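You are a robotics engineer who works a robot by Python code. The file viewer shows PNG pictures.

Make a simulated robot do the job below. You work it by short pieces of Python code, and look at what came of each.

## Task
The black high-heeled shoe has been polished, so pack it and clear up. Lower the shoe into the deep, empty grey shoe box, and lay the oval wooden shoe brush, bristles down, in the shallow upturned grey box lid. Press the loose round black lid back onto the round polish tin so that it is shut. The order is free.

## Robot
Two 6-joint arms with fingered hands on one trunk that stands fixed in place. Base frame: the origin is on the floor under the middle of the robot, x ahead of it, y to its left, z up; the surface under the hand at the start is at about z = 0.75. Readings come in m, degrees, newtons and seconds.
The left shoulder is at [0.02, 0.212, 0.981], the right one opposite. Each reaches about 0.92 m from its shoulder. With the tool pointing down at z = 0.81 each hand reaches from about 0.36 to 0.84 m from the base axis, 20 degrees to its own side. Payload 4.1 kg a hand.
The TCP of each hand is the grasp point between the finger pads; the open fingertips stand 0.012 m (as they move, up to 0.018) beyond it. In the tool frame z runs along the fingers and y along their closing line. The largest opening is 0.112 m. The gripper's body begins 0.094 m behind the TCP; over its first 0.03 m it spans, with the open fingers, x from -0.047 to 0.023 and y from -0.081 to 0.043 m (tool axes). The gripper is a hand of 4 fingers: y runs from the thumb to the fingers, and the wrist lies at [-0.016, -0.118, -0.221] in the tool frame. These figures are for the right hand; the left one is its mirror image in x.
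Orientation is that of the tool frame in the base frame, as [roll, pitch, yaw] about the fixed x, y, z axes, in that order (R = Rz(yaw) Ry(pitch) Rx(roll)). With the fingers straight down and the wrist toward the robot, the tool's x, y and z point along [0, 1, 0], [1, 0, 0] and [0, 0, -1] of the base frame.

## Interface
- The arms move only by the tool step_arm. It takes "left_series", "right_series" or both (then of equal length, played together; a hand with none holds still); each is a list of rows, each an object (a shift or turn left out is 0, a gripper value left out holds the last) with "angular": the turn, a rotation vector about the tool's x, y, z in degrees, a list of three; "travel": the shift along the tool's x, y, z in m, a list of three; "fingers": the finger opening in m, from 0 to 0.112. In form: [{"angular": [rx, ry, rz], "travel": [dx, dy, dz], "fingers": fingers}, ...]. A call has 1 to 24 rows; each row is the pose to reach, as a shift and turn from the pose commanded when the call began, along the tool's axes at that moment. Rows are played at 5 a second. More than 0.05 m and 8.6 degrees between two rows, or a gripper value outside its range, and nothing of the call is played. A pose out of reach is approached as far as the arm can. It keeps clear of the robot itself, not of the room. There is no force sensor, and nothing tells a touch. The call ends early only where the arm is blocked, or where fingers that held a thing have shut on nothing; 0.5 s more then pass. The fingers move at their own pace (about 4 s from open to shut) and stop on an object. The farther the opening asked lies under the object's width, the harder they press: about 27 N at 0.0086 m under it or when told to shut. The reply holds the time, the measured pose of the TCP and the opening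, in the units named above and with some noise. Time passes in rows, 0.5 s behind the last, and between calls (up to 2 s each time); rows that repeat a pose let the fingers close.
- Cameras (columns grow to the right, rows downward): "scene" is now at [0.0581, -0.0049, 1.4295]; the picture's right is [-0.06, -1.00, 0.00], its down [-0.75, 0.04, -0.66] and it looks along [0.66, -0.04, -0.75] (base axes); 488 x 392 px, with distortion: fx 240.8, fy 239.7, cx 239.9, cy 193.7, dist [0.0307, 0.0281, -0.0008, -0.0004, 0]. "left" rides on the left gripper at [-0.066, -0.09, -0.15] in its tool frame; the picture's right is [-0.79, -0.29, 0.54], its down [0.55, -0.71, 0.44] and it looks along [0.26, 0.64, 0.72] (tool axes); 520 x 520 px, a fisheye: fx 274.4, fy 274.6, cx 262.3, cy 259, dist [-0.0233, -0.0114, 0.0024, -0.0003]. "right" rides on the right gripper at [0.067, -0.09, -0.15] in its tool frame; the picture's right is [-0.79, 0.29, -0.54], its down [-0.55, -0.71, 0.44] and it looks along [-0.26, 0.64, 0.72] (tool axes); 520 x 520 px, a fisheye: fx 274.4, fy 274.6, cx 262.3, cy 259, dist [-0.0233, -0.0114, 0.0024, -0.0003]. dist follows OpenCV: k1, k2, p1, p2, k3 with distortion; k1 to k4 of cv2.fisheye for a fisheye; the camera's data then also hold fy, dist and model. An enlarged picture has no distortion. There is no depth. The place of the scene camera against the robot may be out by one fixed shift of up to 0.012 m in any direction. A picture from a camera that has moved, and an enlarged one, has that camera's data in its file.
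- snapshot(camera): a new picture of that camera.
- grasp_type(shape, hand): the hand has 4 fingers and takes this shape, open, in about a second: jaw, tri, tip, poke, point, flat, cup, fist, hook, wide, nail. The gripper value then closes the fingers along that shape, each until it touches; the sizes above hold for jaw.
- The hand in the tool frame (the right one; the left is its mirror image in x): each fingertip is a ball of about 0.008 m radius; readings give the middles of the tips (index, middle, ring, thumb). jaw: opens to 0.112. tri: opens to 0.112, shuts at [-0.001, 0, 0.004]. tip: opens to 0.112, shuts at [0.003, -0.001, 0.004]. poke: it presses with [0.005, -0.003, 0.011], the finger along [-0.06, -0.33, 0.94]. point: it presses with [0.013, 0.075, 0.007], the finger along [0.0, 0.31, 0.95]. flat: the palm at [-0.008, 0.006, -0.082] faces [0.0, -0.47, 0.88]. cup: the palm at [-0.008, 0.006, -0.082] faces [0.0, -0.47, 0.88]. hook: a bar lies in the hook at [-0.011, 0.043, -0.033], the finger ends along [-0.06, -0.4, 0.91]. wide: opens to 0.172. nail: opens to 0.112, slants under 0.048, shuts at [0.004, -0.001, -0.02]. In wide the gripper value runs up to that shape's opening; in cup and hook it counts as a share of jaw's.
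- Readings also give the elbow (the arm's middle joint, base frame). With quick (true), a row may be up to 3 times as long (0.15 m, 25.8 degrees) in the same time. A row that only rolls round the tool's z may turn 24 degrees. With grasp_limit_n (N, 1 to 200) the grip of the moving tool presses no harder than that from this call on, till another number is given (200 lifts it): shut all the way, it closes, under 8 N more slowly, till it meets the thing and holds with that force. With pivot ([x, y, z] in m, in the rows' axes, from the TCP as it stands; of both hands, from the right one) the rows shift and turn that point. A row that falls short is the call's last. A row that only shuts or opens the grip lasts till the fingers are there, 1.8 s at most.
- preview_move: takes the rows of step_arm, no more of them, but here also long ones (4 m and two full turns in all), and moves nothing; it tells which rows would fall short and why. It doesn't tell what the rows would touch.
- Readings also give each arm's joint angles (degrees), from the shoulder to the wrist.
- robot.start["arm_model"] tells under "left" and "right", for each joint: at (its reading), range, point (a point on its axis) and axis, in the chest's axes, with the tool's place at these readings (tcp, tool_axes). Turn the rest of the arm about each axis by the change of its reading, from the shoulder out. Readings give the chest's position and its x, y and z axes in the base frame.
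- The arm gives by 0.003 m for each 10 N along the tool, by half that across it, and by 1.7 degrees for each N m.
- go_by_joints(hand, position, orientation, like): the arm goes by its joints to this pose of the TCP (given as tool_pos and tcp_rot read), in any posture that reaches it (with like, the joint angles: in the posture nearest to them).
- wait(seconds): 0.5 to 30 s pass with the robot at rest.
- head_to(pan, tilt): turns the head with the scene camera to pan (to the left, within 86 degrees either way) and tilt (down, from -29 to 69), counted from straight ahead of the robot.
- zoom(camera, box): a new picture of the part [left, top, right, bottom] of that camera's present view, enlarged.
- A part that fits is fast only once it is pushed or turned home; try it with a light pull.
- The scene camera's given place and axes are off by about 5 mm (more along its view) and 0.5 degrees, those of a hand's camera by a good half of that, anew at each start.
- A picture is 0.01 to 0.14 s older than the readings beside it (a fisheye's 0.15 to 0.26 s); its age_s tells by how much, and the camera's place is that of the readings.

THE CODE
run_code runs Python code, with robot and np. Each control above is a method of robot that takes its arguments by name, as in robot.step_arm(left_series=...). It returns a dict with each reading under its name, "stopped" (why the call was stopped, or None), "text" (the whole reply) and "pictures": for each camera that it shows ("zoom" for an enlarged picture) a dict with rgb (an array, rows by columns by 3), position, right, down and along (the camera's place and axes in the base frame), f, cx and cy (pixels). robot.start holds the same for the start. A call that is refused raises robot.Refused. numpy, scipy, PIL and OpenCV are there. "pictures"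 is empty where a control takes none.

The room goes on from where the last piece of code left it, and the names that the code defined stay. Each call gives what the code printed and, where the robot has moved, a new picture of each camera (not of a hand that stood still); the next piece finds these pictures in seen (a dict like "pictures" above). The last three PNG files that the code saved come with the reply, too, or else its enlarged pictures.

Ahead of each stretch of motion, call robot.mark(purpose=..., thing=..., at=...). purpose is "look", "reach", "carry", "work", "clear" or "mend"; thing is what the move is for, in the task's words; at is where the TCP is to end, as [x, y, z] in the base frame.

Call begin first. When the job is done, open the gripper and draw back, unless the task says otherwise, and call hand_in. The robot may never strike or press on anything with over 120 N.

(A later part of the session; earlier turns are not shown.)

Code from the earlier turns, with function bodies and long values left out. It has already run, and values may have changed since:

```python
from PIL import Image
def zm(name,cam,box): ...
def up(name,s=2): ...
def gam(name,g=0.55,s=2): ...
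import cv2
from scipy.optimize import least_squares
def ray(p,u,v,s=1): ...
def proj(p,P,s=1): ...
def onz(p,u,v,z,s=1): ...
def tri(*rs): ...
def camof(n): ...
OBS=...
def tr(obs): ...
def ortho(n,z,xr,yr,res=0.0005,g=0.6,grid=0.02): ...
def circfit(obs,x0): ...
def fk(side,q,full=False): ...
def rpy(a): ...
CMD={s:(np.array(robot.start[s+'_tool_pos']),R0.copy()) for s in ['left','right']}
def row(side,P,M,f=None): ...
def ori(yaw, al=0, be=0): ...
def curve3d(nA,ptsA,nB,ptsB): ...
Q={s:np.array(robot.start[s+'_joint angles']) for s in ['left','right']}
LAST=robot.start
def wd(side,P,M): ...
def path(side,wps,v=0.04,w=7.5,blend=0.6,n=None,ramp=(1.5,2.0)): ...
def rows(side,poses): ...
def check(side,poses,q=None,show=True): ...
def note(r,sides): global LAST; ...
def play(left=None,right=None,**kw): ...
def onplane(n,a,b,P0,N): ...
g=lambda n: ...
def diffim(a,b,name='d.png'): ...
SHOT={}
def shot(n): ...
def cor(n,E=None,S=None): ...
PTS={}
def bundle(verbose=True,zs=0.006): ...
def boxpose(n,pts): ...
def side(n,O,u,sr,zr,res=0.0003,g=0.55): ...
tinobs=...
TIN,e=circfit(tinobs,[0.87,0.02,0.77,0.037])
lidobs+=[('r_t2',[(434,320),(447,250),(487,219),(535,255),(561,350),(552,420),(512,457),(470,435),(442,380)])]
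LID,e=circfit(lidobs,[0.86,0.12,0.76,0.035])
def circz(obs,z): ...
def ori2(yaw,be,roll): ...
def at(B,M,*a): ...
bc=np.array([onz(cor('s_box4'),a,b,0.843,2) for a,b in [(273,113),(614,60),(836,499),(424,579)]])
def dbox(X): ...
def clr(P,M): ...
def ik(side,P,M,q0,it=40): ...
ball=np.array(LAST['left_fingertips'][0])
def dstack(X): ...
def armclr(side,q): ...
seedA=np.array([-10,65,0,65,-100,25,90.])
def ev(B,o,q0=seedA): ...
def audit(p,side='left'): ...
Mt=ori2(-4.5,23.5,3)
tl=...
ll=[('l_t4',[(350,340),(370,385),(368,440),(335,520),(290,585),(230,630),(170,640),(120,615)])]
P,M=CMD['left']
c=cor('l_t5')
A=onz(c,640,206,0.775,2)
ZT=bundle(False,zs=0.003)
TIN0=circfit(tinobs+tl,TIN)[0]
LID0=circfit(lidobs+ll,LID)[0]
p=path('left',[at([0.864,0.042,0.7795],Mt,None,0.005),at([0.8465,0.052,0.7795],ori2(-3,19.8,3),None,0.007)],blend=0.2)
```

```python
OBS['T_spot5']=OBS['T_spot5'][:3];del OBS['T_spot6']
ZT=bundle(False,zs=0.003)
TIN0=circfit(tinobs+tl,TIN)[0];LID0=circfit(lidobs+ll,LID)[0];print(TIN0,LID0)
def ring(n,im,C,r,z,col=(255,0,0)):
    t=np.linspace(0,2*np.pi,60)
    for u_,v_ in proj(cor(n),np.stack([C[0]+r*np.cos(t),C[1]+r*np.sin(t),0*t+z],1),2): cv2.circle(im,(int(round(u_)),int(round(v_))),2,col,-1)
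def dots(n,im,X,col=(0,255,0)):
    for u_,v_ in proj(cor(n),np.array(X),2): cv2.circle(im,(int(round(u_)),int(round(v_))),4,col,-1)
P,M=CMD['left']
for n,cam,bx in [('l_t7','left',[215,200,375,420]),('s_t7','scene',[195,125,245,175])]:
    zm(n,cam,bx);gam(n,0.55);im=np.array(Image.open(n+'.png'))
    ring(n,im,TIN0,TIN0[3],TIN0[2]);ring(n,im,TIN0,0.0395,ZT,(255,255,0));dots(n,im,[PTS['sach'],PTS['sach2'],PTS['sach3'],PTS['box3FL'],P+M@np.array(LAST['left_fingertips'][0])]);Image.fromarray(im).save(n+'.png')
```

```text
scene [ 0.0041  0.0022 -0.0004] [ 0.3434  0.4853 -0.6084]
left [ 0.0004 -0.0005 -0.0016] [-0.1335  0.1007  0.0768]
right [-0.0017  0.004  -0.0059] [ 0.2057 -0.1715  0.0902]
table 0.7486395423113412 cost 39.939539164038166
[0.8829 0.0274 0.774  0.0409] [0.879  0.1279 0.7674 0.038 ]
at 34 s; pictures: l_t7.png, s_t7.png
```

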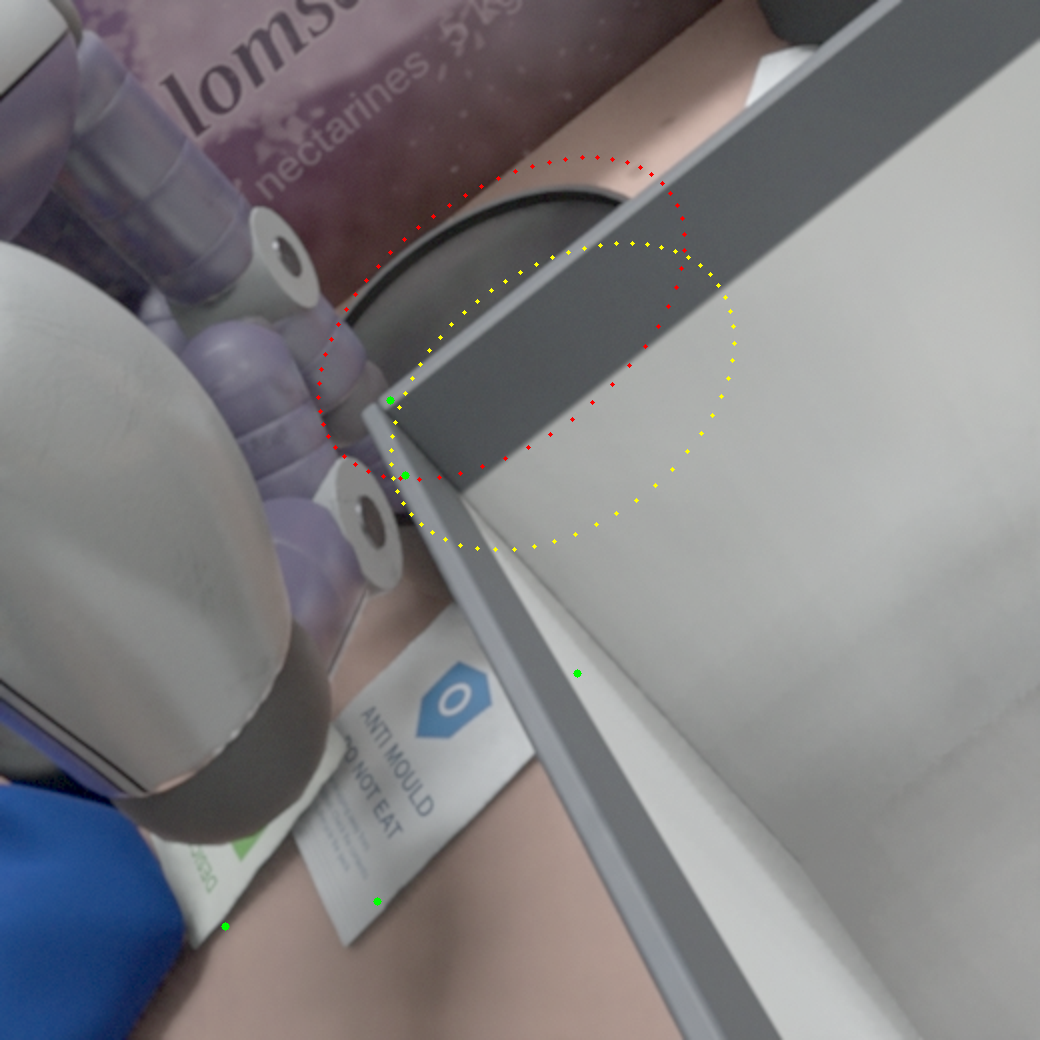

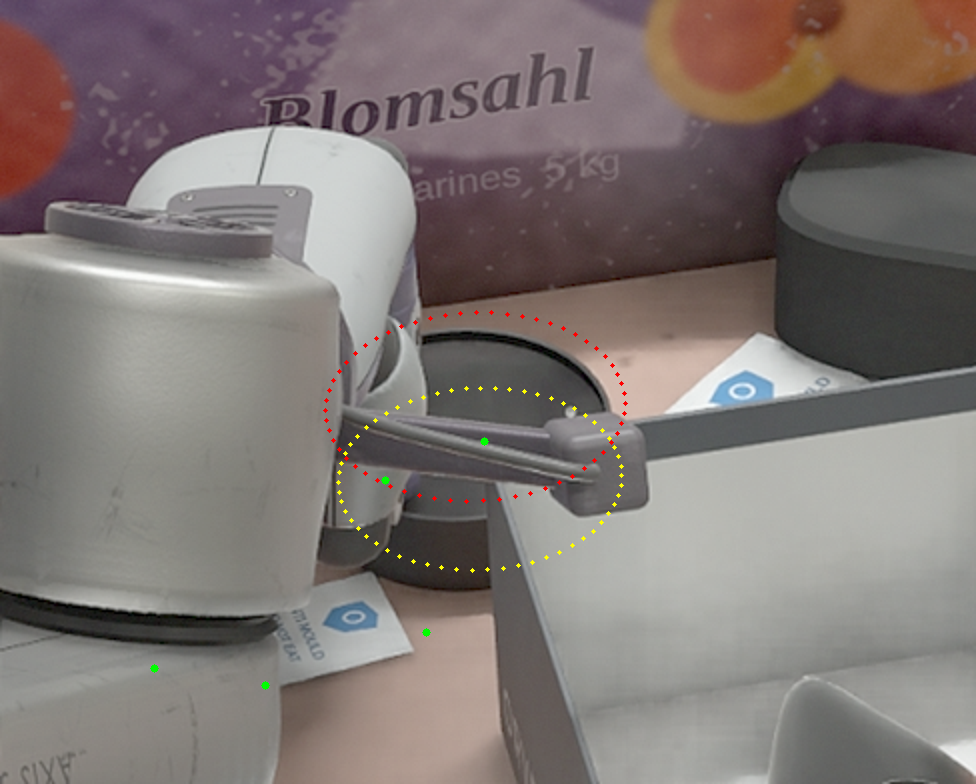

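```python
TIN1=circz([('s_t7',[(430,334),(470,330),(530,340),(580,368),(608,408),(420,517),(460,519),(485,517)])],TIN0[2]);print('tin now',TIN1)
print('sach2',PTS['sach2'],onz(cor('s_t7'),413,652,PTS['sach2'][2],2))
TAPE,e=circfit([('s_tape',[(250,370),(290,308),(400,279),(480,300),(499,340),(460,395),(360,423),(280,410)]),('r_t2',[(600,65),(640,180),(695,228),(730,170),(690,40)])],[0.88,0.23,0.845,0.045]);print('tape',TAPE,e)
def seg(a,b,r,n=4): return [(np.array(a)+(np.array(b)-np.array(a))*t,r) for t in np.linspace(0,1,n)]
H=seg((0.010,0.033,-0.079),(0.011,0.049,-0.038),0.0105)+seg((0.011,0.049,-0.038),(0.011,0.058,0.005),0.008)+seg((-0.011,0.036,-0.08),(-0.011,0.069,-0.045),0.0105)+seg((-0.011,0.069,-0.045),(-0.01,0.059,0.004),0.008)+seg((-0.035,0.033,-0.085),(-0.034,0.065,-0.048),0.0105)+seg((-0.034,0.065,-0.048),(-0.033,0.059,0),0.008)+seg((0,-0.025,-0.088),(0,-0.05,-0.05),0.016)+seg((0,-0.05,-0.05),(0,-0.062,-0.02),0.011)+seg((0,-0.062,-0.02),(0,-0.06,0.003),0.009)
for x in [0.009,-0.013,-0.035]: H+=seg((x,0.026,-0.088),(x*0.6-0.006,-0.04,-0.122),0.017)
H+=seg((-0.0165,-0.056,-0.139),(-0.0165,-0.076,-0.166),0.036,2)+[(np.array([0.07,-0.098,-0.159]),0.02)]
HP=np.array([h[0] for h in H]);HR=np.array([h[1] for h in H])
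def dcyl(X,c,r,top): return np.hypot(np.maximum(0,np.hypot(*(X[:,:2]-c).T)-r),np.maximum(0,X[:,2]-top))
def dboxv(X):
    d=[]
    for i in range(4):
        A,B=bc[i,:2],bc[(i+1)%4,:2];t=np.clip((X[:,:2]-A)@(B-A)/((B-A)@(B-A)),0,1)
        d.append(np.hypot(np.linalg.norm(X[:,:2]-A-t[:,None]*(B-A),axis=1),np.maximum(0,X[:,2]-0.843)))
    return np.min(d,0)
def hclr(side,P,M):
    X=P+(HP*[-1 if side=='left' else 1,1,1])@M.T
    return {'box':(dboxv(X)-HR).min(),'tape':(dcyl(X,TAPE[:2],TAPE[3],TAPE[2])-HR).min(),'cloth':(dcyl(X,np.array([0.797,0.175]),0.055,0.785)-HR).min(),'crate':((0.945-(X[:,1]-0.12)*0.2-X[:,0])*0.98-HR).min()}
for lab,C in [('lid now',[0.879,0.128,0.760]),('lid moved',[0.865,0.108,0.760]),('tin now',[0.875,0.031,0.787]),('tin moved',[0.85,0.035,0.787])]:
    print(lab)
    for al in [-55,-45,-35,-25,25,35,45,55]:
        best=None
        M=ori(0,al); pron=M[2,0]>0; f=np.array([-0.0105,0.052,0.005]) if pron else np.array([0.033,0.05,0.0]); th=np.array([0,-0.051,0.0035])
        d=M@(f-th); be=np.degrees(np.arctan2(0.003-d[2],d[0]))
        for yaw in range(-70,80,5):
            M=ori(yaw,al,be);P=np.array(C)-M@(f+th)/2
            if wd('left',P,M)>0.675: continue
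            for sd in [seedA,np.array([-15,65,0,65,-20,25,0.])]:
                q,e=ik('left',P,M,sd,60)
                if e<1e-4 and ik.sv<-0.004:
                    c=hclr('left',P,M);c['arm']=armclr('left',q);m=min(c.values())
                    if best is None or m>best[0]: best=(m,yaw,round(be,1),{k:round(float(v),3) for k,v in c.items()},round(ik.sv,3),q.round())
        if best: print('  ',al,'pron' if pron else 'sup',*best[1:])
```

```text
tin now (array([0.875 , 0.0316, 0.0405]), np.float64(0.00041636151137543903))
sach2 [0.8183 0.0417 0.7488] [0.8106 0.045  0.7488]
tape [0.869  0.2207 0.844  0.0442] 0.003161283816505149
lid now
   -55 sup 60 15.5 {'box': 0.04, 'tape': -0.011, 'cloth': -0.0, 'crate': 0.008, 'arm': -0.004} -0.051 [  -2.   88.    0.   45. -142.   39.  189.]
   -45 sup 55 13.3 {'box': 0.051, 'tape': -0.011, 'cloth': 0.011, 'crate': 0.002, 'arm': 0.006} -0.032 [  -4.   88.    0.   42. -124.   32.  167.]
   -35 sup 35 10.7 {'box': 0.069, 'tape': -0.017, 'cloth': 0.008, 'crate': -0.005, 'arm': -0.0} -0.008 [ -3.  87.   0.  35. -96.  15. 123.]
   45 pron -50 6.4 {'box': 0.056, 'tape': -0.001, 'cloth': -0.011, 'crate': 0.008, 'arm': -0.008} -0.007 [  -2.   86.    0.   36. -112.    4.   37.]
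   55 pron -45 6.9 {'box': 0.042, 'tape': 0.005, 'cloth': -0.012, 'crate': 0.01, 'arm': -0.007} -0.027 [  -2.   87.    0.   39. -146.   17.   68.]
lid moved
   -55 sup 70 15.5 {'box': 0.02, 'tape': -0.006, 'cloth': -0.008, 'crate': 0.031, 'arm': 0.044} -0.036 [  -8.   93.    0.   41. -126.   50.  181.]
   -45 sup 65 13.3 {'box': 0.024, 'tape': -0.009, 'cloth': -0.003, 'crate': 0.024, 'arm': 0.054} -0.019 [ -10.   93.    0.   34. -110.   44.  160.]
   -35 sup 40 10.7 {'box': 0.043, 'tape': -0.011, 'cloth': 0.019, 'crate': 0.013, 'arm': 0.001} -0.024 [  -4.   83.    0.   45. -113.   22.  145.]
   45 pron -45 6.4 {'box': 0.029, 'tape': 0.028, 'cloth': -0.011, 'crate': 0.022, 'arm': -0.002} -0.019 [  -4.   83.    0.   44. -128.   12.   57.]
   55 pron -40 6.9 {'box': 0.015, 'tape': 0.034, 'cloth': -0.011, 'crate': 0.025, 'arm': 0.015} -0.035 [  -6.   86.    0.   44. -138.   26.   64.]
tin now
   -55 sup 25 15.5 {'box': 0.012, 'tape': 0.047, 'cloth': 0.032, 'crate': 0.022, 'arm': 0.046} -0.009 [-8. 93.  0. 13. 26.  6.  8.]
   -45 sup 40 13.3 {'box': 0.012, 'tape': 0.062, 'cloth': 0.048, 'crate': 0.021, 'arm': 0.027} -0.027 [  -8.   87.    0.   40. -129.   22.  165.]
   55 pron -55 6.9 {'box': -0.007, 'tape': 0.088, 'cloth': 0.039, 'crate': 0.039, 'arm': 0.032} -0.018 [  -8.   88.    0.   35. -144.   10.   64.]
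tin moved
   -55 sup 15 15.5 {'box': -0.007, 'tape': 0.042, 'cloth': 0.03, 'crate': 0.042, 'arm': 0.0} -0.019 [ -3.  87.   0.  19.  59.  19. -30.]
   -45 sup 15 13.3 {'box': -0.009, 'tape': 0.05, 'cloth': 0.045, 'crate': 0.042, 'arm': 0.028} -0.025 [-8. 84.  0. 26. 22. 11.  4.]
   -35 sup 50 10.7 {'box': -0.003, 'tape': 0.059, 'cloth': 0.045, 'crate': 0.044, 'arm': 0.087} -0.011 [-16.  90.   0.  32. -91.  39. 133.]
   45 pron -55 6.4 {'box': -0.005, 'tape': 0.091, 'cloth': 0.027, 'crate': 0.058, 'arm': 0.012} -0.015 [  -7.   80.    0.   47. -138.    6.   64.]
   55 pron -50 6.9 {'box': -0.012, 'tape': 0.096, 'cloth': 0.03, 'crate': 0.06, 'arm': 0.026} -0.041 [  -9.   82.    0.   51. -148.   22.   72.]
at 34 s; pictures: none, as the robot has not moved
```

```python
print('white cloth',[onz(cor('s_box'),a,b,ZT+0.004,2) for a,b in [(784,550),(943,511),(845,660)]])
p=path('left',[at([0.848,0.052,0.800],ori2(-2,19.3,3),None,0.012),at([0.80,0.055,0.82],ori2(0,8,3),None,0.025),at([0.753,0.042,0.822],ori2(0,0,3),None,0.025),at([0.7544,0.026,0.822],ori2(0,1,3),None,0.012),at([0.769,-0.006,0.822],ori2(-7,4,3),None,0.009),at([0.779,-0.038,0.822],ori2(-12,7,3),None,0.009)],blend=0.4)
print(len(p));audit(p)
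```

```text
white cloth [array([ 0.5932, -0.1908,  0.7526]), array([ 0.6118, -0.2633,  0.7526]), array([ 0.5351, -0.2063,  0.7526])]
17
[0.847 0.052 0.783] hand 0.012 arm 0.015 wd 0.655 sv -0.020 e 0.0000 [  -8.   79.    0.   50. -109.   17.   99.]
[0.847 0.052 0.794] hand 0.011 arm 0.020 wd 0.656 sv -0.019 e 0.0000 [  -9.   79.    0.   49. -103.   18.   94.]
[0.836 0.053 0.805] hand 0.011 arm 0.026 wd 0.654 sv -0.019 e 0.0000 [-11.  76.   0.  52. -93.  20.  86.]
[0.815 0.054 0.814] hand 0.017 arm 0.041 wd 0.649 sv -0.020 e 0.0000 [-13.  73.   0.  54. -77.  24.  73.]
[0.792 0.052 0.82 ] hand 0.023 arm 0.056 wd 0.645 sv -0.023 e 0.0000 [-15.  71.   0.  56. -66.  28.  64.]
[0.769 0.046 0.821] hand 0.025 arm 0.069 wd 0.639 sv -0.027 e 0.0000 [-17.  69.   0.  58. -60.  31.  60.]
[0.755 0.038 0.822] hand 0.023 arm 0.078 wd 0.636 sv -0.030 e 0.0000 [-18.  68.   0.  60. -57.  33.  58.]
[0.755 0.027 0.822] hand 0.017 arm 0.082 wd 0.637 sv -0.030 e 0.0000 [-19.  68.   0.  59. -58.  33.  60.]
[0.758 0.019 0.822] hand 0.014 arm 0.083 wd 0.639 sv -0.029 e 0.0000 [-19.  69.   0.  58. -58.  32.  59.]
[0.761 0.011 0.822] hand 0.013 arm 0.083 wd 0.642 sv -0.027 e 0.0000 [-20.  70.   0.  56. -57.  31.  56.]
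[0.765 0.003 0.822] hand 0.013 arm 0.084 wd 0.644 sv -0.026 e 0.0000 [-20.  71.   0.  55. -55.  31.  54.]
[ 0.768 -0.005  0.822] hand 0.015 arm 0.085 wd 0.647 sv -0.024 e 0.0000 [-20.  72.   0.  53. -54.  30.  51.]
[ 0.771 -0.013  0.822] hand 0.019 arm 0.087 wd 0.649 sv -0.023 e 0.0000 [-21.  73.   0.  51. -53.  30.  49.]
[ 0.774 -0.022  0.822] hand 0.024 arm 0.090 wd 0.651 sv -0.022 e 0.0000 [-21.  74.   0.  49. -52.  29.  47.]
[ 0.776 -0.03   0.822] hand 0.029 arm 0.092 wd 0.653 sv -0.020 e 0.0000 [-21.  75.   0.  48. -51.  29.  45.]
[ 0.778 -0.036  0.822] hand 0.034 arm 0.094 wd 0.654 sv -0.019 e 0.0000 [-22.  76.   0.  46. -50.  28.  44.]
[ 0.779 -0.038  0.822] hand 0.035 arm 0.095 wd 0.655 sv -0.019 e 0.0000 [-22.  76.   0.  45. -49.  28.  43.]
every row is in reach
at 34 s; pictures: scene
```

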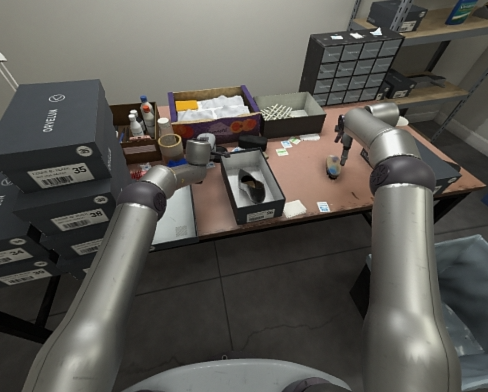

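```python
robot.mark(purpose='work',thing='grey shoe box',at=p[-1][0].tolist())
r=play(left=p)
zm('s_box5','scene',[190,140,300,232]);gam('s_box5',0.7);diffim('s_box4','s_box5')
```

```text
t 37.6 stopped None
left [ 0.7798 -0.0315  0.8234] err [-0.0001  0.0013 -0.0008] [ 0.04  0.16 -0.06] w 0.0 [[-0.0064, -0.0006, 0.0024], [0.0109, -0.0148, -0.0343], [0.0274, -0.0207, -0.0444], [-0.0065, -0.0029, -0.0445]] [-21.7  76.5   0.   44.6 -48.8  28.9  42.5]
at 38 s; pictures: scene, left, s_box5.png, d.png
```

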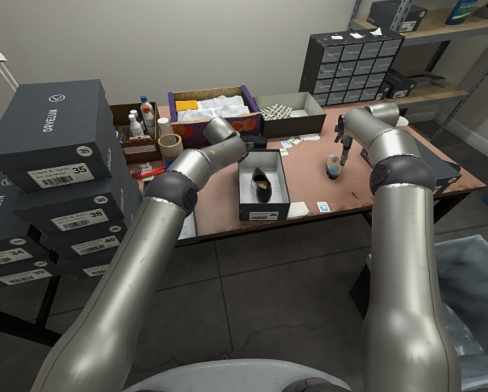

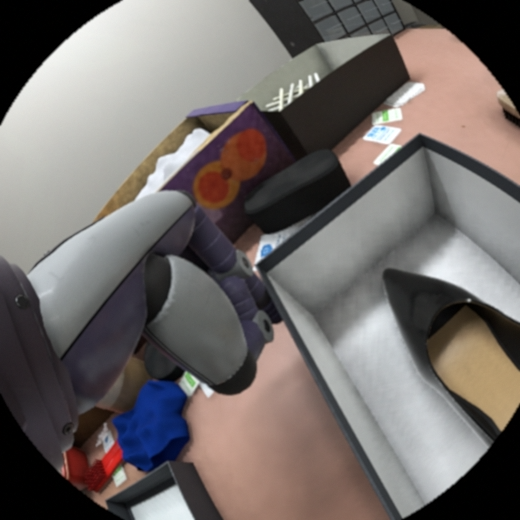

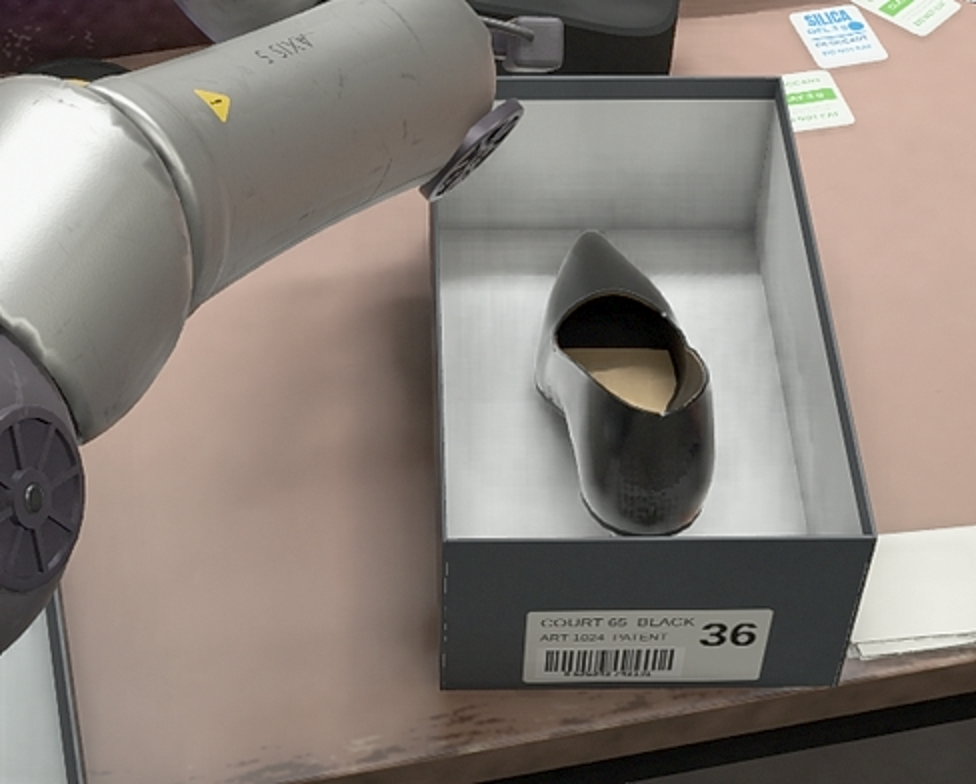

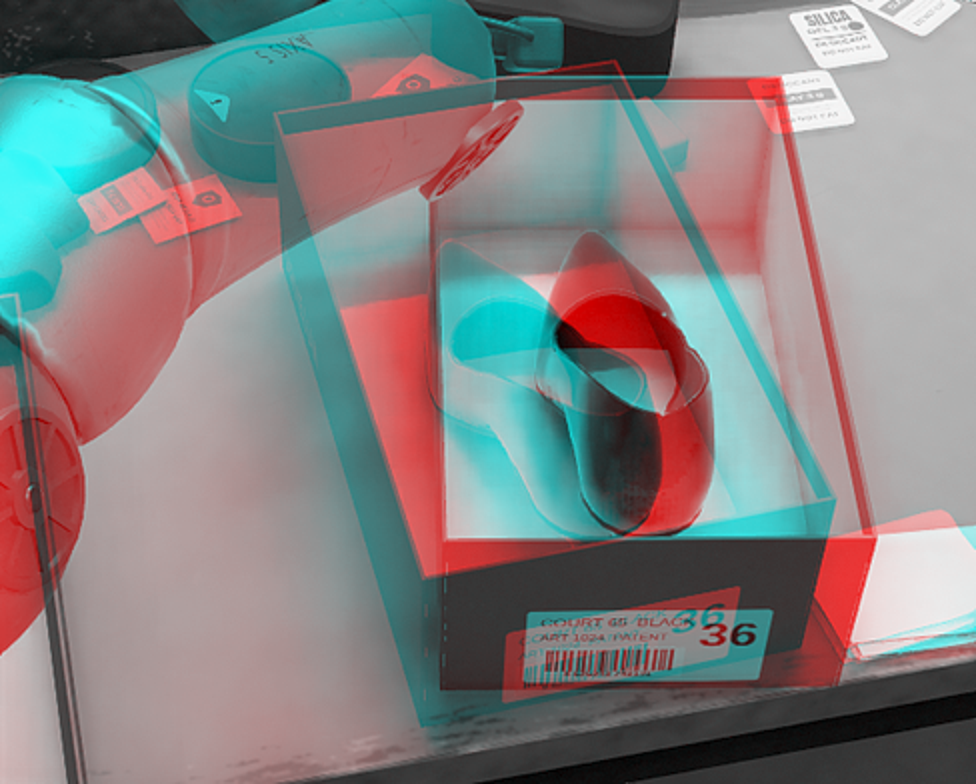

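```python
FR,NR,NL=[onz(cor('s_box5'),a,b,0.843,2) for a,b in [(782,76),(877,538),(443,541)]]
bc=np.array([NL+FR-NR,FR,NR,NL]);print(bc)
zt_=0.7772
p=path('left',[at([0.785,-0.015,0.822],ori2(-8,8,3),None,0.025),at([0.850,0.027,0.806],ori2(-2,21,3),None,0.025),at([0.855,0.029,0.789],ori2(-2,22,3),None,0.012),at([0.855,0.029,zt_],ori2(-2,22,3),None,0.005),at([0.846,0.010,zt_],ori2(-4,21.5,3),None,0.007),at([0.833,0.002,zt_],ori2(-5,20,3),None,0.007)],blend=0.25,w=5)
audit(p)
robot.mark(purpose='work',thing='round polish tin',at=[0.605,0.033,0.78])
r=play(left=p)
zm('l_t8','left',[170,220,390,440]);gam('l_t8',0.6)
zm('s_t8','scene',[195,125,255,185]);gam('s_t8',0.6)
```

```text
[[ 0.804  -0.0503  0.843 ]
 [ 0.7987 -0.211   0.843 ]
 [ 0.5255 -0.2019  0.843 ]
 [ 0.5309 -0.0412  0.843 ]]
[ 0.781 -0.03   0.822] hand 0.016 arm 0.090 wd 0.653 sv -0.019 e 0.0000 [-21.  75.   0.  48. -53.  27.  48.]
[ 0.791 -0.011  0.82 ] hand 0.027 arm 0.077 wd 0.650 sv -0.019 e 0.0000 [-19.  74.   0.  52. -65.  25.  60.]
[0.812 0.002 0.815] hand 0.035 arm 0.060 wd 0.652 sv -0.018 e 0.0000 [-16.  75.   0.  53. -80.  22.  74.]
[0.832 0.015 0.81 ] hand 0.047 arm 0.045 wd 0.655 sv -0.019 e 0.0000 [-14.  77.   0.  51. -93.  20.  86.]
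[0.849 0.027 0.804] hand 0.057 arm 0.038 wd 0.659 sv -0.019 e 0.0000 [ -12.   80.    0.   47. -102.   20.   94.]
[0.854 0.028 0.793] hand 0.047 arm 0.036 wd 0.661 sv -0.018 e 0.0000 [ -11.   82.    0.   45. -105.   19.   97.]
[0.855 0.029 0.786] hand 0.039 arm 0.036 wd 0.662 sv -0.018 e 0.0000 [ -10.   83.    0.   44. -107.   19.   98.]
[0.855 0.029 0.781] hand 0.035 arm 0.035 wd 0.662 sv -0.018 e 0.0000 [ -10.   84.    0.   43. -108.   19.   99.]
[0.854 0.027 0.777] hand 0.031 arm 0.036 wd 0.662 sv -0.018 e 0.0000 [ -10.   84.    0.   43. -109.   18.   99.]
[0.851 0.021 0.777] hand 0.030 arm 0.036 wd 0.661 sv -0.019 e 0.0000 [ -10.   84.    0.   44. -110.   18.  100.]
[0.848 0.015 0.777] hand 0.030 arm 0.037 wd 0.660 sv -0.019 e 0.0000 [ -10.   83.    0.   45. -111.   18.  101.]
[0.845 0.009 0.777] hand 0.030 arm 0.038 wd 0.658 sv -0.020 e 0.0000 [ -11.   83.    0.   47. -112.   18.  102.]
[0.839 0.006 0.777] hand 0.032 arm 0.037 wd 0.655 sv -0.022 e 0.0000 [ -11.   82.    0.   49. -113.   18.  104.]
[0.834 0.003 0.777] hand 0.033 arm 0.036 wd 0.653 sv -0.023 e 0.0000 [ -11.   81.    0.   51. -114.   18.  104.]
[0.833 0.002 0.777] hand 0.033 arm 0.036 wd 0.652 sv -0.023 e 0.0000 [ -11.   81.    0.   51. -114.   18.  105.]
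every row is in reach
t 41.0 stopped None
left [0.8349 0.008  0.7817] err [0.0021 0.0007 0.0024] [-0.2  -0.43  0.11] w 0.0 [[-0.0063, 0.0004, 0.0039], [0.0109, -0.0148, -0.0343], [0.0274, -0.0207, -0.0444], [-0.0065, -0.0029, -0.0445]] [ -11.2   80.5    0.    50.6 -113.8   18.2  104.6]
at 41 s; pictures: scene, left, l_t8.png, s_t8.png
```

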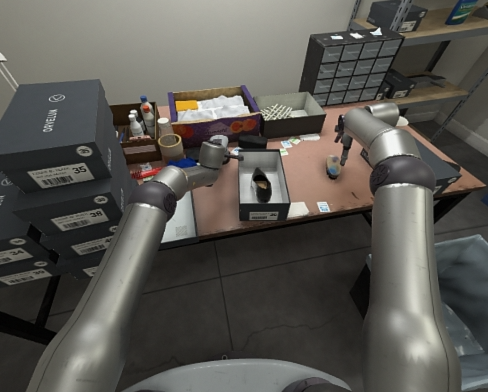

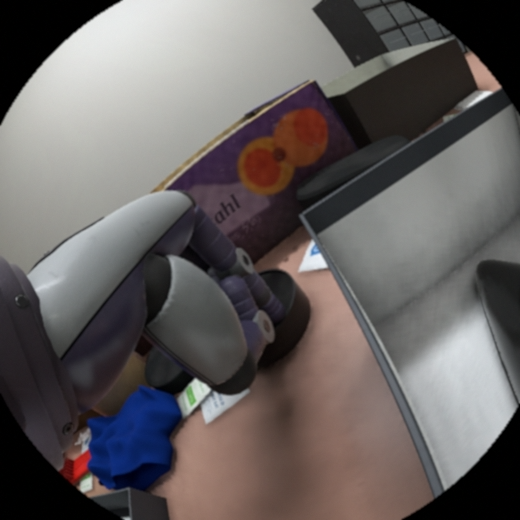

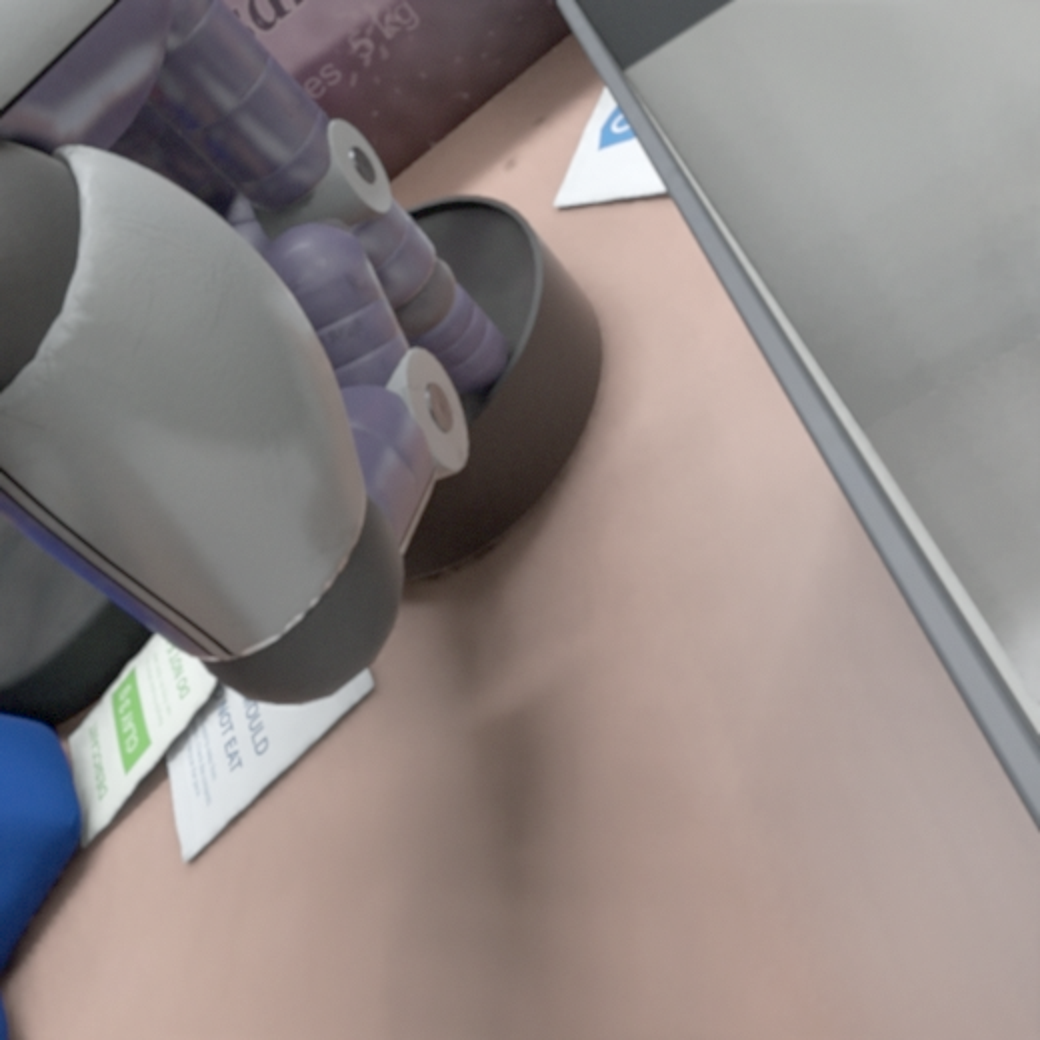

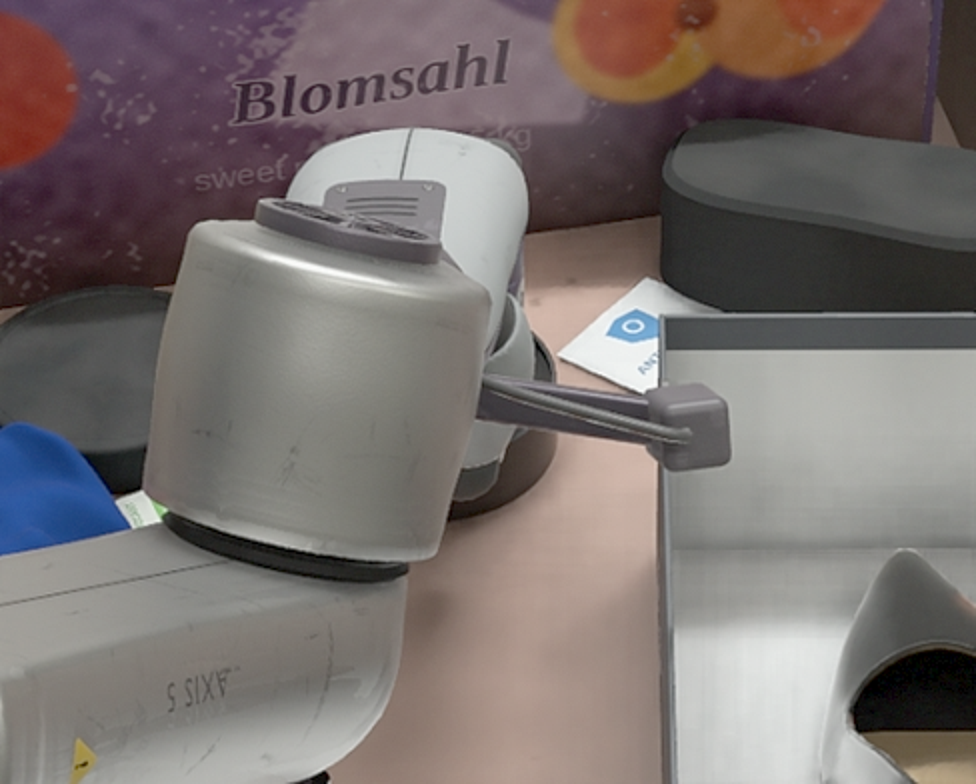

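```python
def fixshot(obs,sp=0.001,sr=0.15):
    k=shot(obs[0][0])
    def f(x):
        r=[x/np.array([sp]*3+[np.radians(sr)]*3)]
        for n,a,b,X in obs:
            o,d=ray(cor(n,None,{k:x}),a,b,2);w=X-o;r.append(np.cross(w/np.linalg.norm(w),d)/0.002)
        return np.concatenate(r)
    s=least_squares(f,np.zeros(6),x_scale=0.01);SHOT[k]=s.x;print('shot',s.x[:3],np.degrees(s.x[3:]),s.cost)
fixshot([('l_t8',555,207,PTS['sach4']),('l_t8',511,163,PTS['T_spot5'])])
def circr(obs,z,r):
    P=np.array([onz(cor(n),a,b,z,2)[:2] for n,pts in obs for a,b in pts])
    s=least_squares(lambda x:np.hypot(*(P-x).T)-r,circz(obs,z)[0][:2]);return s.x,np.abs(s.fun).max()
o=[('l_t8',[(420,208),(470,199),(520,218),(540,265),(528,325),(500,380)])]
print(circz(o,0.774),circr(o,0.774,0.0403))
o=[('l_t8',[(602,350),(580,440),(520,520),(440,575)]),('s_t8',[(555,450),(520,497),(455,518)])];print(circz(o,ZT),circr(o,ZT,0.0395))
print('sachet',onz(cor('l_t8'),374,688,ZT,2),onz(cor('l_t8'),186,862,ZT,2))
P,M=fk('left',Q['left']);print(P-CMD['left'][0],P+M@np.array(LAST['left_fingertips'][0]))
```

```text
shot [-0.0001 -0.0002  0.0001] [ 0.0233 -0.0059  0.0002] 0.25400506110563864
(array([0.8632, 0.0206, 0.0392]), np.float64(0.00021660726837915978)) (array([0.8631, 0.022 ]), np.float64(0.0004235409264419926))
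(array([0.8624, 0.0222, 0.0411]), np.float64(0.0013677328132884609)) (array([0.8609, 0.0211]), np.float64(0.001143450756372455))
sachet [0.8071 0.0478 0.7486] [0.7945 0.092  0.7486]
[0.0024 0.0006 0.0042] [0.8366 0.0014 0.7802]
at 41 s; pictures: none, as the robot has not moved
```

```python
zt_=0.7795
p=path('left',[at([0.831,0.0005,zt_],ori2(-5,19.6,3),None,0.006),at([0.813,-0.013,zt_],ori2(-7,16,3),None,0.011),at([0.775,-0.012,zt_],ori2(-6,11,3),None,0.014),at([0.735,0.002,zt_],ori2(-2,9,3),None,0.018),at([0.636,0.062,zt_],ori2(10,7,3),None,0.018)],blend=0.5)
audit(p)
T=np.array([0.862,0.0215]);Bs=[CMD['left'][0]+CMD['left'][1]@ball]+[P+M@ball for P,M,f in p];o=[]
for A,B in zip(Bs,Bs[1:]):
    for t in np.linspace(0,1,10):
        b=(A+(B-A)*t)[:2];d=T-b
        if np.linalg.norm(d)>0.034: T=b+d/np.linalg.norm(d)*0.034
    o.append([*T,np.linalg.norm(T-[0.807,0.048])-0.0405,np.linalg.norm(T-bc[0,:2])-0.0405])
print(np.array(o).round(3))
```

```text
[0.831 0.001 0.778] hand 0.034 arm 0.037 wd 0.652 sv -0.023 e 0.0000 [ -11.   80.    0.   52. -113.   18.  104.]
[ 0.825 -0.004  0.779] hand 0.029 arm 0.040 wd 0.650 sv -0.022 e 0.0000 [ -12.   79.    0.   53. -109.   18.  101.]
[ 0.816 -0.01   0.779] hand 0.024 arm 0.043 wd 0.648 sv -0.022 e 0.0000 [ -13.   78.    0.   55. -105.   18.   97.]
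[ 0.804 -0.013  0.779] hand 0.021 arm 0.045 wd 0.643 sv -0.023 e 0.0000 [ -14.   76.    0.   58. -104.   19.   96.]
[ 0.79  -0.012  0.779] hand 0.020 arm 0.047 wd 0.636 sv -0.025 e 0.0000 [ -14.   74.    0.   63. -103.   20.   97.]
[ 0.776 -0.011  0.78 ] hand 0.020 arm 0.051 wd 0.627 sv -0.027 e 0.0000 [ -15.   72.    0.   67. -103.   21.   99.]
[ 0.76  -0.007  0.78 ] hand 0.023 arm 0.054 wd 0.614 sv -0.032 e 0.0000 [ -15.   70.    0.   72. -107.   23.  104.]
[ 0.743 -0.001  0.78 ] hand 0.027 arm 0.060 wd 0.600 sv -0.036 e 0.0000 [ -15.   67.    0.   78. -111.   24.  110.]
[0.727 0.007 0.78 ] hand 0.032 arm 0.060 wd 0.585 sv -0.041 e 0.0000 [ -14.   65.    0.   83. -114.   26.  115.]
[0.712 0.016 0.78 ] hand 0.039 arm 0.056 wd 0.569 sv -0.045 e 0.0000 [ -14.   62.    0.   88. -117.   29.  120.]
[0.697 0.025 0.78 ] hand 0.046 arm 0.054 wd 0.554 sv -0.050 e 0.0000 [ -14.   60.    0.   92. -120.   31.  124.]
[0.681 0.034 0.78 ] hand 0.053 arm 0.052 wd 0.539 sv -0.054 e 0.0000 [ -14.   58.    0.   97. -122.   33.  128.]
[0.666 0.044 0.78 ] hand 0.060 arm 0.051 wd 0.524 sv -0.057 e 0.0000 [ -13.   57.    0.  101. -123.   35.  132.]
[0.651 0.053 0.78 ] hand 0.066 arm 0.050 wd 0.509 sv -0.061 e 0.0000 [ -13.   55.    0.  105. -124.   37.  135.]
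[0.64 0.06 0.78] hand 0.067 arm 0.050 wd 0.498 sv -0.063 e 0.0000 [ -13.   54.    0.  108. -124.   38.  137.]
[0.636 0.062 0.78 ] hand 0.067 arm 0.050 wd 0.494 sv -0.064 e 0.0000 [ -13.   53.    0.  109. -125.   39.  137.]
every row is in reach
[[ 0.859  0.02   0.019  0.049]
 [ 0.853  0.015  0.016  0.041]
 [ 0.844  0.009  0.013  0.031]
 [ 0.834  0.003  0.012  0.021]
 [ 0.822 -0.002  0.011  0.012]
 [ 0.809 -0.005  0.012  0.005]
 [ 0.794 -0.006  0.015  0.005]
 [ 0.777 -0.005  0.02   0.013]
 [ 0.76  -0.001  0.028  0.025]
 [ 0.744  0.004  0.037  0.041]
 [ 0.727  0.011  0.047  0.058]
 [ 0.712  0.019  0.059  0.075]
 [ 0.696  0.027  0.072  0.092]
 [ 0.681  0.036  0.086  0.11 ]
 [ 0.669  0.043  0.098  0.123]
 [ 0.665  0.045  0.101  0.128]]
at 41 s; pictures: scene
```

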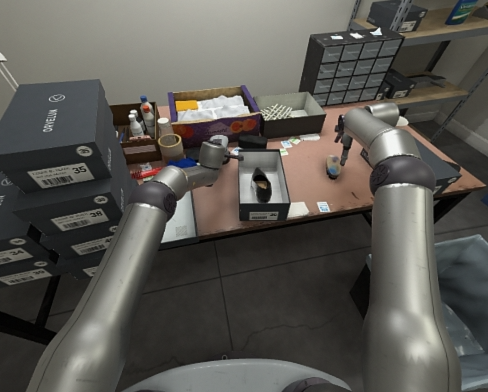

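```python
p=path('left',[at([0.831,0.0005,zt_],ori2(-5,19.6,3),None,0.006),at([0.812,-0.010,zt_],ori2(-7,16,3),None,0.011),at([0.775,-0.007,zt_],ori2(-6,11,3),None,0.014),at([0.735,0.005,zt_],ori2(-2,9,3),None,0.018),at([0.636,0.062,zt_],ori2(10,7,3),None,0.018)],blend=0.5)
robot.mark(purpose='work',thing='round polish tin',at=p[-1][0].tolist())
r=play(left=p);P,M=fk('left',Q['left']);print(P-CMD['left'][0])
zm('l_t9','left',[190,140,420,380]);gam('l_t9',0.6)
zm('s_t9','scene',[175,130,255,200]);gam('s_t9',0.6)
```

```text
t 44.6 stopped None
left [0.6367 0.067  0.7831] err [ 0.0018 -0.0001  0.0014] [ 0.07 -0.22  0.25] w 0.0 [[-0.006, 0.0003, 0.0025], [0.0109, -0.0148, -0.0343], [0.0274, -0.0207, -0.0444], [-0.0065, -0.0029, -0.0445]] [ -13.3   53.3    0.   108.5 -124.3   38.7  137.3]
[0.0009 0.     0.0018]
at 45 s; pictures: scene, left, l_t9.png, s_t9.png
```

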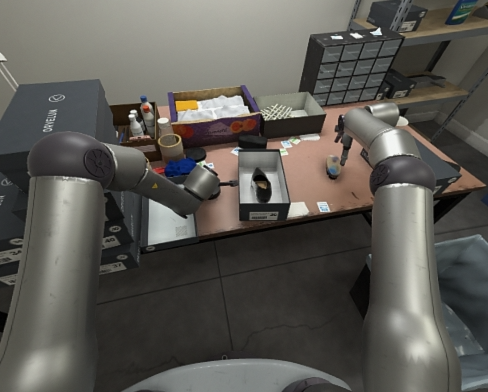

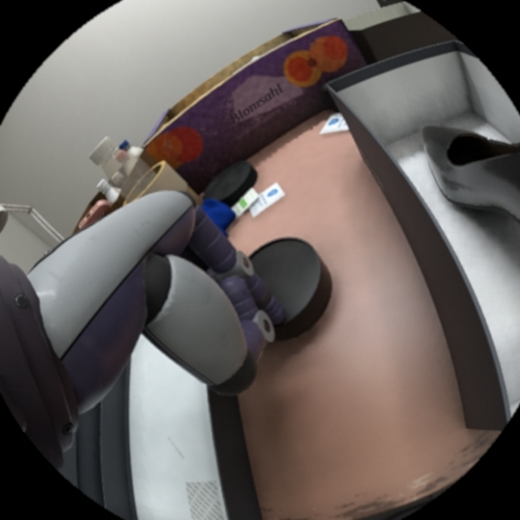

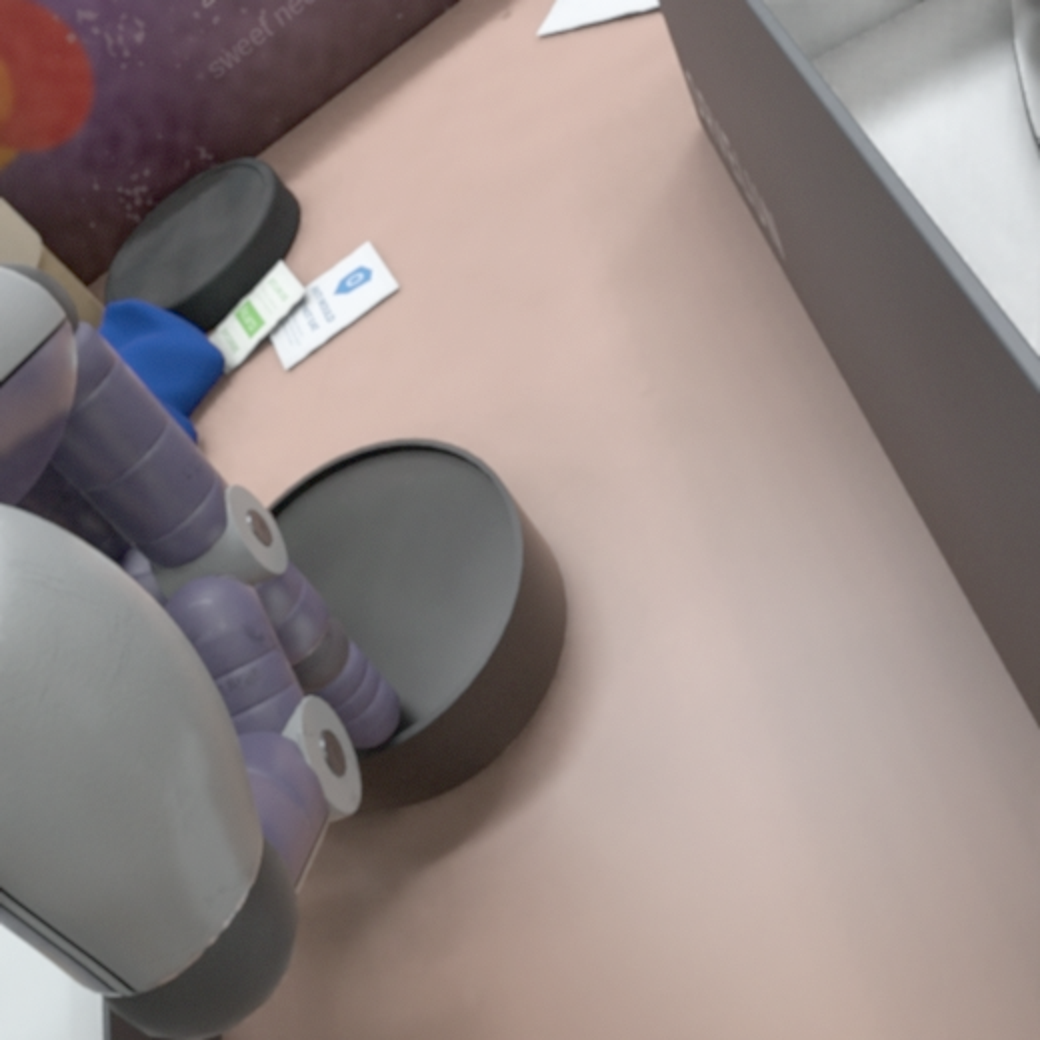

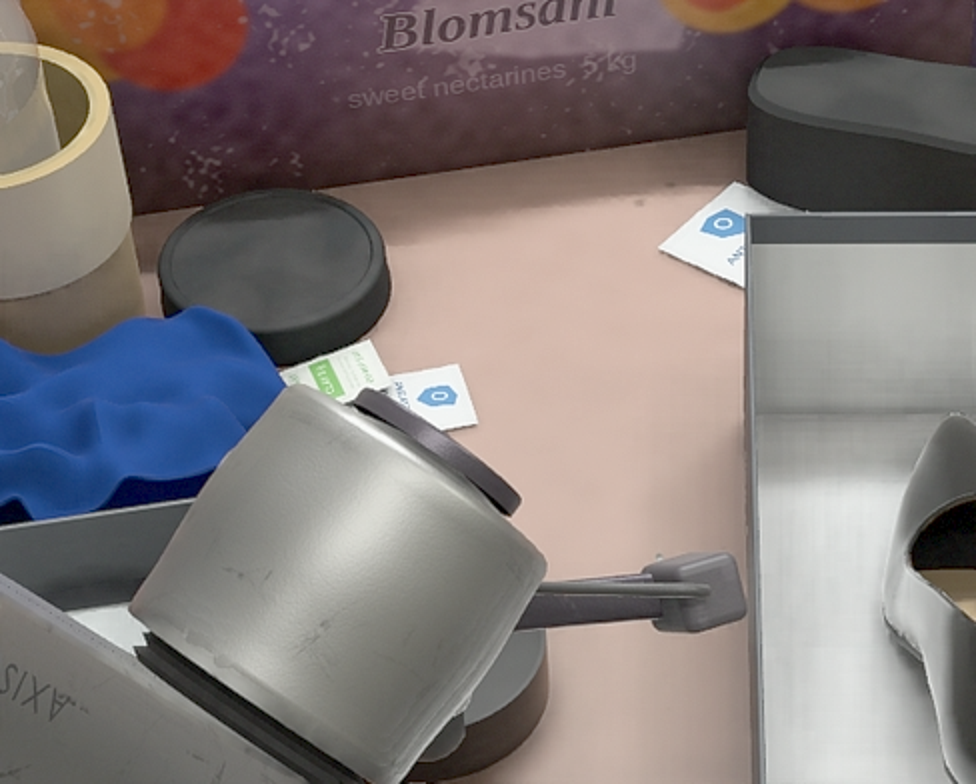

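```python
fixshot([('l_t9',537,37,PTS['sach4']),('l_t9',506,15,PTS['T_spot5'])])
o=[('l_t9',[(275,507),(340,459),(410,441),(470,459),(510,503),(522,560),(505,630),(460,698),(410,735)])];print(circz(o,0.774),circz(o+[('s_t9',[(544,640),(525,682),(470,724)])],0.774))
SA=np.array([onz(cor('s_t9'),a,b,ZT+0.001,2) for a,b in [(370,340),(460,364),(478,425),(280,371)]]);print(SA)
print('lid',circz([('s_t9',[(171,265),(200,220),(275,197),(350,217),(372,255),(345,297),(275,320)])],0.7674))
print('crate',onz(cor('s_t9'),400,175,ZT,2),onz(cor('s_t9'),700,135,ZT,2))
def lowclr(q):
    P,M,pts,ax=fk('left',q,True);A=pts[4]+ax[4]*((pts[5]-pts[4])@ax[4]);t=np.linspace(0,1,8)[:,None]
    X=np.vstack([pts[4]+(A-pts[4])*t,A+(pts[5]-A)*t,pts[6][None]])
    return min((dboxv(X)-0.05).min(),X[:,2].min()-0.05-0.784,(dcyl(X,np.array([0.575,-0.125]),0.035,0.885)-0.05).min())
fd=np.array([0.06,-0.33,0.94])
for B in [[0.857,0.120,0.775],[0.868,0.085,0.775],[0.85,0.02,0.775],[0.80,0.0,0.775],[0.73,0.0,0.775]]:
    res=[]
    for yaw in range(-8,33,4):
      for be in range(22,42,3):
        for roll in [10,20,30]:
            M=ori2(yaw,be,roll);P=at(B,M)[0]
            hc=min(clr(P,M).values())
            if wd('left',P,M)>0.668 or hc<0.012: continue
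            q,e=ik('left',P,M,seedA)
            if e<1e-4 and abs(q[4])<157 and q[6]<165 and ik.sv<-0.015 and armclr('left',q)>0.02 and lowclr(q)>0.012: res.append((be,yaw,roll,round(hc,3),round(float(armclr('left',q)),3),round(float(lowclr(q)),3),round(float(ik.sv),3),q.round(),(M@fd).round(2)))
    res.sort(key=lambda x:-x[0]);print(B)
    for x in res[:7]: print('  ',*x)
```

```text
shot [ 0.0013 -0.0013 -0.0009] [0.2477 0.2205 0.06  ] 5.728039757705998
(array([0.6724, 0.0628, 0.0411]), np.float64(0.0006057957703333519)) (array([0.6719, 0.0636, 0.0416]), np.float64(0.0017684352770201278))
[[0.8507 0.0912 0.7496]
 [0.8355 0.0565 0.7496]
 [0.8011 0.0491 0.7496]
 [0.8341 0.1244 0.7496]]
lid (array([0.8796, 0.1284, 0.0378]), np.float64(0.0007261775028191697))
crate [0.9542 0.0836 0.7486] [ 0.9768 -0.0399  0.7486]
[0.857, 0.12, 0.775]
   31 24 10 0.032 0.028 0.021 -0.041 [  -8.   85.    0.   48. -119.   45.  130.] [ 0.2   0.01 -0.98]
   31 24 20 0.043 0.029 0.021 -0.042 [  -9.   85.    0.   49. -117.   46.  138.] [ 0.25 -0.1  -0.96]
   31 24 30 0.055 0.03 0.02 -0.042 [  -9.   84.    0.   49. -115.   47.  147.] [ 0.32 -0.21 -0.92]
   31 28 10 0.026 0.047 0.019 -0.03 [ -10.   88.    0.   41. -112.   48.  125.] [ 0.2   0.03 -0.98]
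   31 28 20 0.037 0.047 0.019 -0.03 [ -10.   88.    0.   42. -110.   49.  134.] [ 0.26 -0.08 -0.96]
   31 28 30 0.05 0.048 0.018 -0.031 [ -11.   88.    0.   42. -108.   50.  143.] [ 0.33 -0.19 -0.92]
   28 24 10 0.039 0.033 0.031 -0.035 [  -9.   85.    0.   46. -112.   43.  123.] [ 0.15 -0.01 -0.99]
[0.868, 0.085, 0.775]
   31 12 30 0.048 0.02 0.02 -0.041 [  -7.   84.    0.   49. -124.   36.  148.] [ 0.27 -0.27 -0.92]
   31 16 10 0.019 0.034 0.02 -0.034 [  -9.   87.    0.   44. -121.   38.  127.] [ 0.2  -0.01 -0.98]
   31 16 20 0.031 0.035 0.019 -0.035 [  -9.   87.    0.   44. -119.   39.  136.] [ 0.24 -0.14 -0.96]
   31 16 30 0.043 0.036 0.019 -0.035 [  -9.   86.    0.   45. -117.   40.  144.] [ 0.28 -0.25 -0.92]
   31 20 10 0.014 0.053 0.018 -0.023 [ -11.   90.    0.   37. -114.   41.  121.] [ 0.2   0.   -0.98]
   31 20 20 0.026 0.054 0.017 -0.024 [ -11.   90.    0.   38. -112.   42.  130.] [ 0.25 -0.12 -0.96]
   31 20 30 0.039 0.054 0.017 -0.025 [ -11.   90.    0.   38. -110.   43.  139.] [ 0.3  -0.23 -0.92]
[0.85, 0.02, 0.775]
   34 4 20 0.013 0.028 0.016 -0.055 [  -9.   83.    0.   54. -140.   36.  151.] [ 0.25 -0.18 -0.95]
   34 4 30 0.024 0.029 0.014 -0.055 [  -9.   83.    0.   55. -138.   36.  159.] [ 0.27 -0.3  -0.91]
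   34 8 20 0.017 0.042 0.013 -0.052 [ -11.   85.    0.   53. -134.   39.  148.] [ 0.27 -0.16 -0.95]
   34 8 30 0.025 0.043 0.012 -0.052 [ -11.   84.    0.   53. -132.   40.  156.] [ 0.29 -0.28 -0.91]
   31 4 20 0.021 0.032 0.024 -0.047 [ -10.   83.    0.   53. -134.   33.  145.] [ 0.2  -0.18 -0.96]
   31 4 30 0.032 0.033 0.023 -0.047 [ -10.   83.    0.   54. -131.   34.  153.] [ 0.23 -0.31 -0.92]
   31 8 10 0.015 0.045 0.024 -0.044 [ -11.   85.    0.   50. -130.   36.  134.] [ 0.2  -0.04 -0.98]
[0.8, 0.0, 0.775]
   34 4 10 0.016 0.029 0.014 -0.08 [ -11.   77.    0.   72. -148.   45.  152.] [ 0.25 -0.05 -0.97]
   34 4 20 0.017 0.029 0.014 -0.08 [ -11.   77.    0.   72. -146.   46.  160.] [ 0.25 -0.18 -0.95]
   31 4 10 0.019 0.031 0.018 -0.072 [ -12.   76.    0.   71. -144.   42.  148.] [ 0.19 -0.06 -0.98]
   31 4 20 0.017 0.032 0.018 -0.072 [ -12.   76.    0.   72. -141.   43.  156.] [ 0.2  -0.18 -0.96]
   31 4 30 0.015 0.033 0.018 -0.072 [ -12.   76.    0.   72. -139.   43.  165.] [ 0.23 -0.31 -0.92]
   28 0 10 0.022 0.022 0.031 -0.064 [ -10.   75.    0.   70. -145.   35.  146.] [ 0.14 -0.07 -0.99]
   28 0 20 0.022 0.023 0.032 -0.064 [ -11.   75.    0.   71. -142.   36.  154.] [ 0.14 -0.2  -0.97]
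[0.73, 0.0, 0.775]
   31 0 10 0.016 0.034 0.025 -0.096 [ -11.   68.    0.   92. -155.   51.  159.] [ 0.19 -0.07 -0.98]
   31 4 10 0.017 0.045 0.016 -0.096 [ -13.   69.    0.   92. -149.   54.  158.] [ 0.19 -0.06 -0.98]
   28 0 10 0.022 0.037 0.029 -0.089 [ -11.   67.    0.   91. -152.   47.  156.] [ 0.14 -0.07 -0.99]
   28 0 20 0.019 0.038 0.03 -0.088 [ -11.   67.    0.   92. -150.   47.  165.] [ 0.14 -0.2  -0.97]
   28 4 10 0.017 0.049 0.021 -0.089 [ -13.   68.    0.   91. -146.   50.  155.] [ 0.14 -0.06 -0.99]
   28 4 20 0.015 0.05 0.021 -0.088 [ -13.   68.    0.   92. -144.   50.  164.] [ 0.15 -0.19 -0.97]
   28 8 10 0.013 0.058 0.013 -0.088 [ -15.   69.    0.   91. -140.   53.  154.] [ 0.15 -0.05 -0.99]
at 45 s; pictures: none, as the robot has not moved
```

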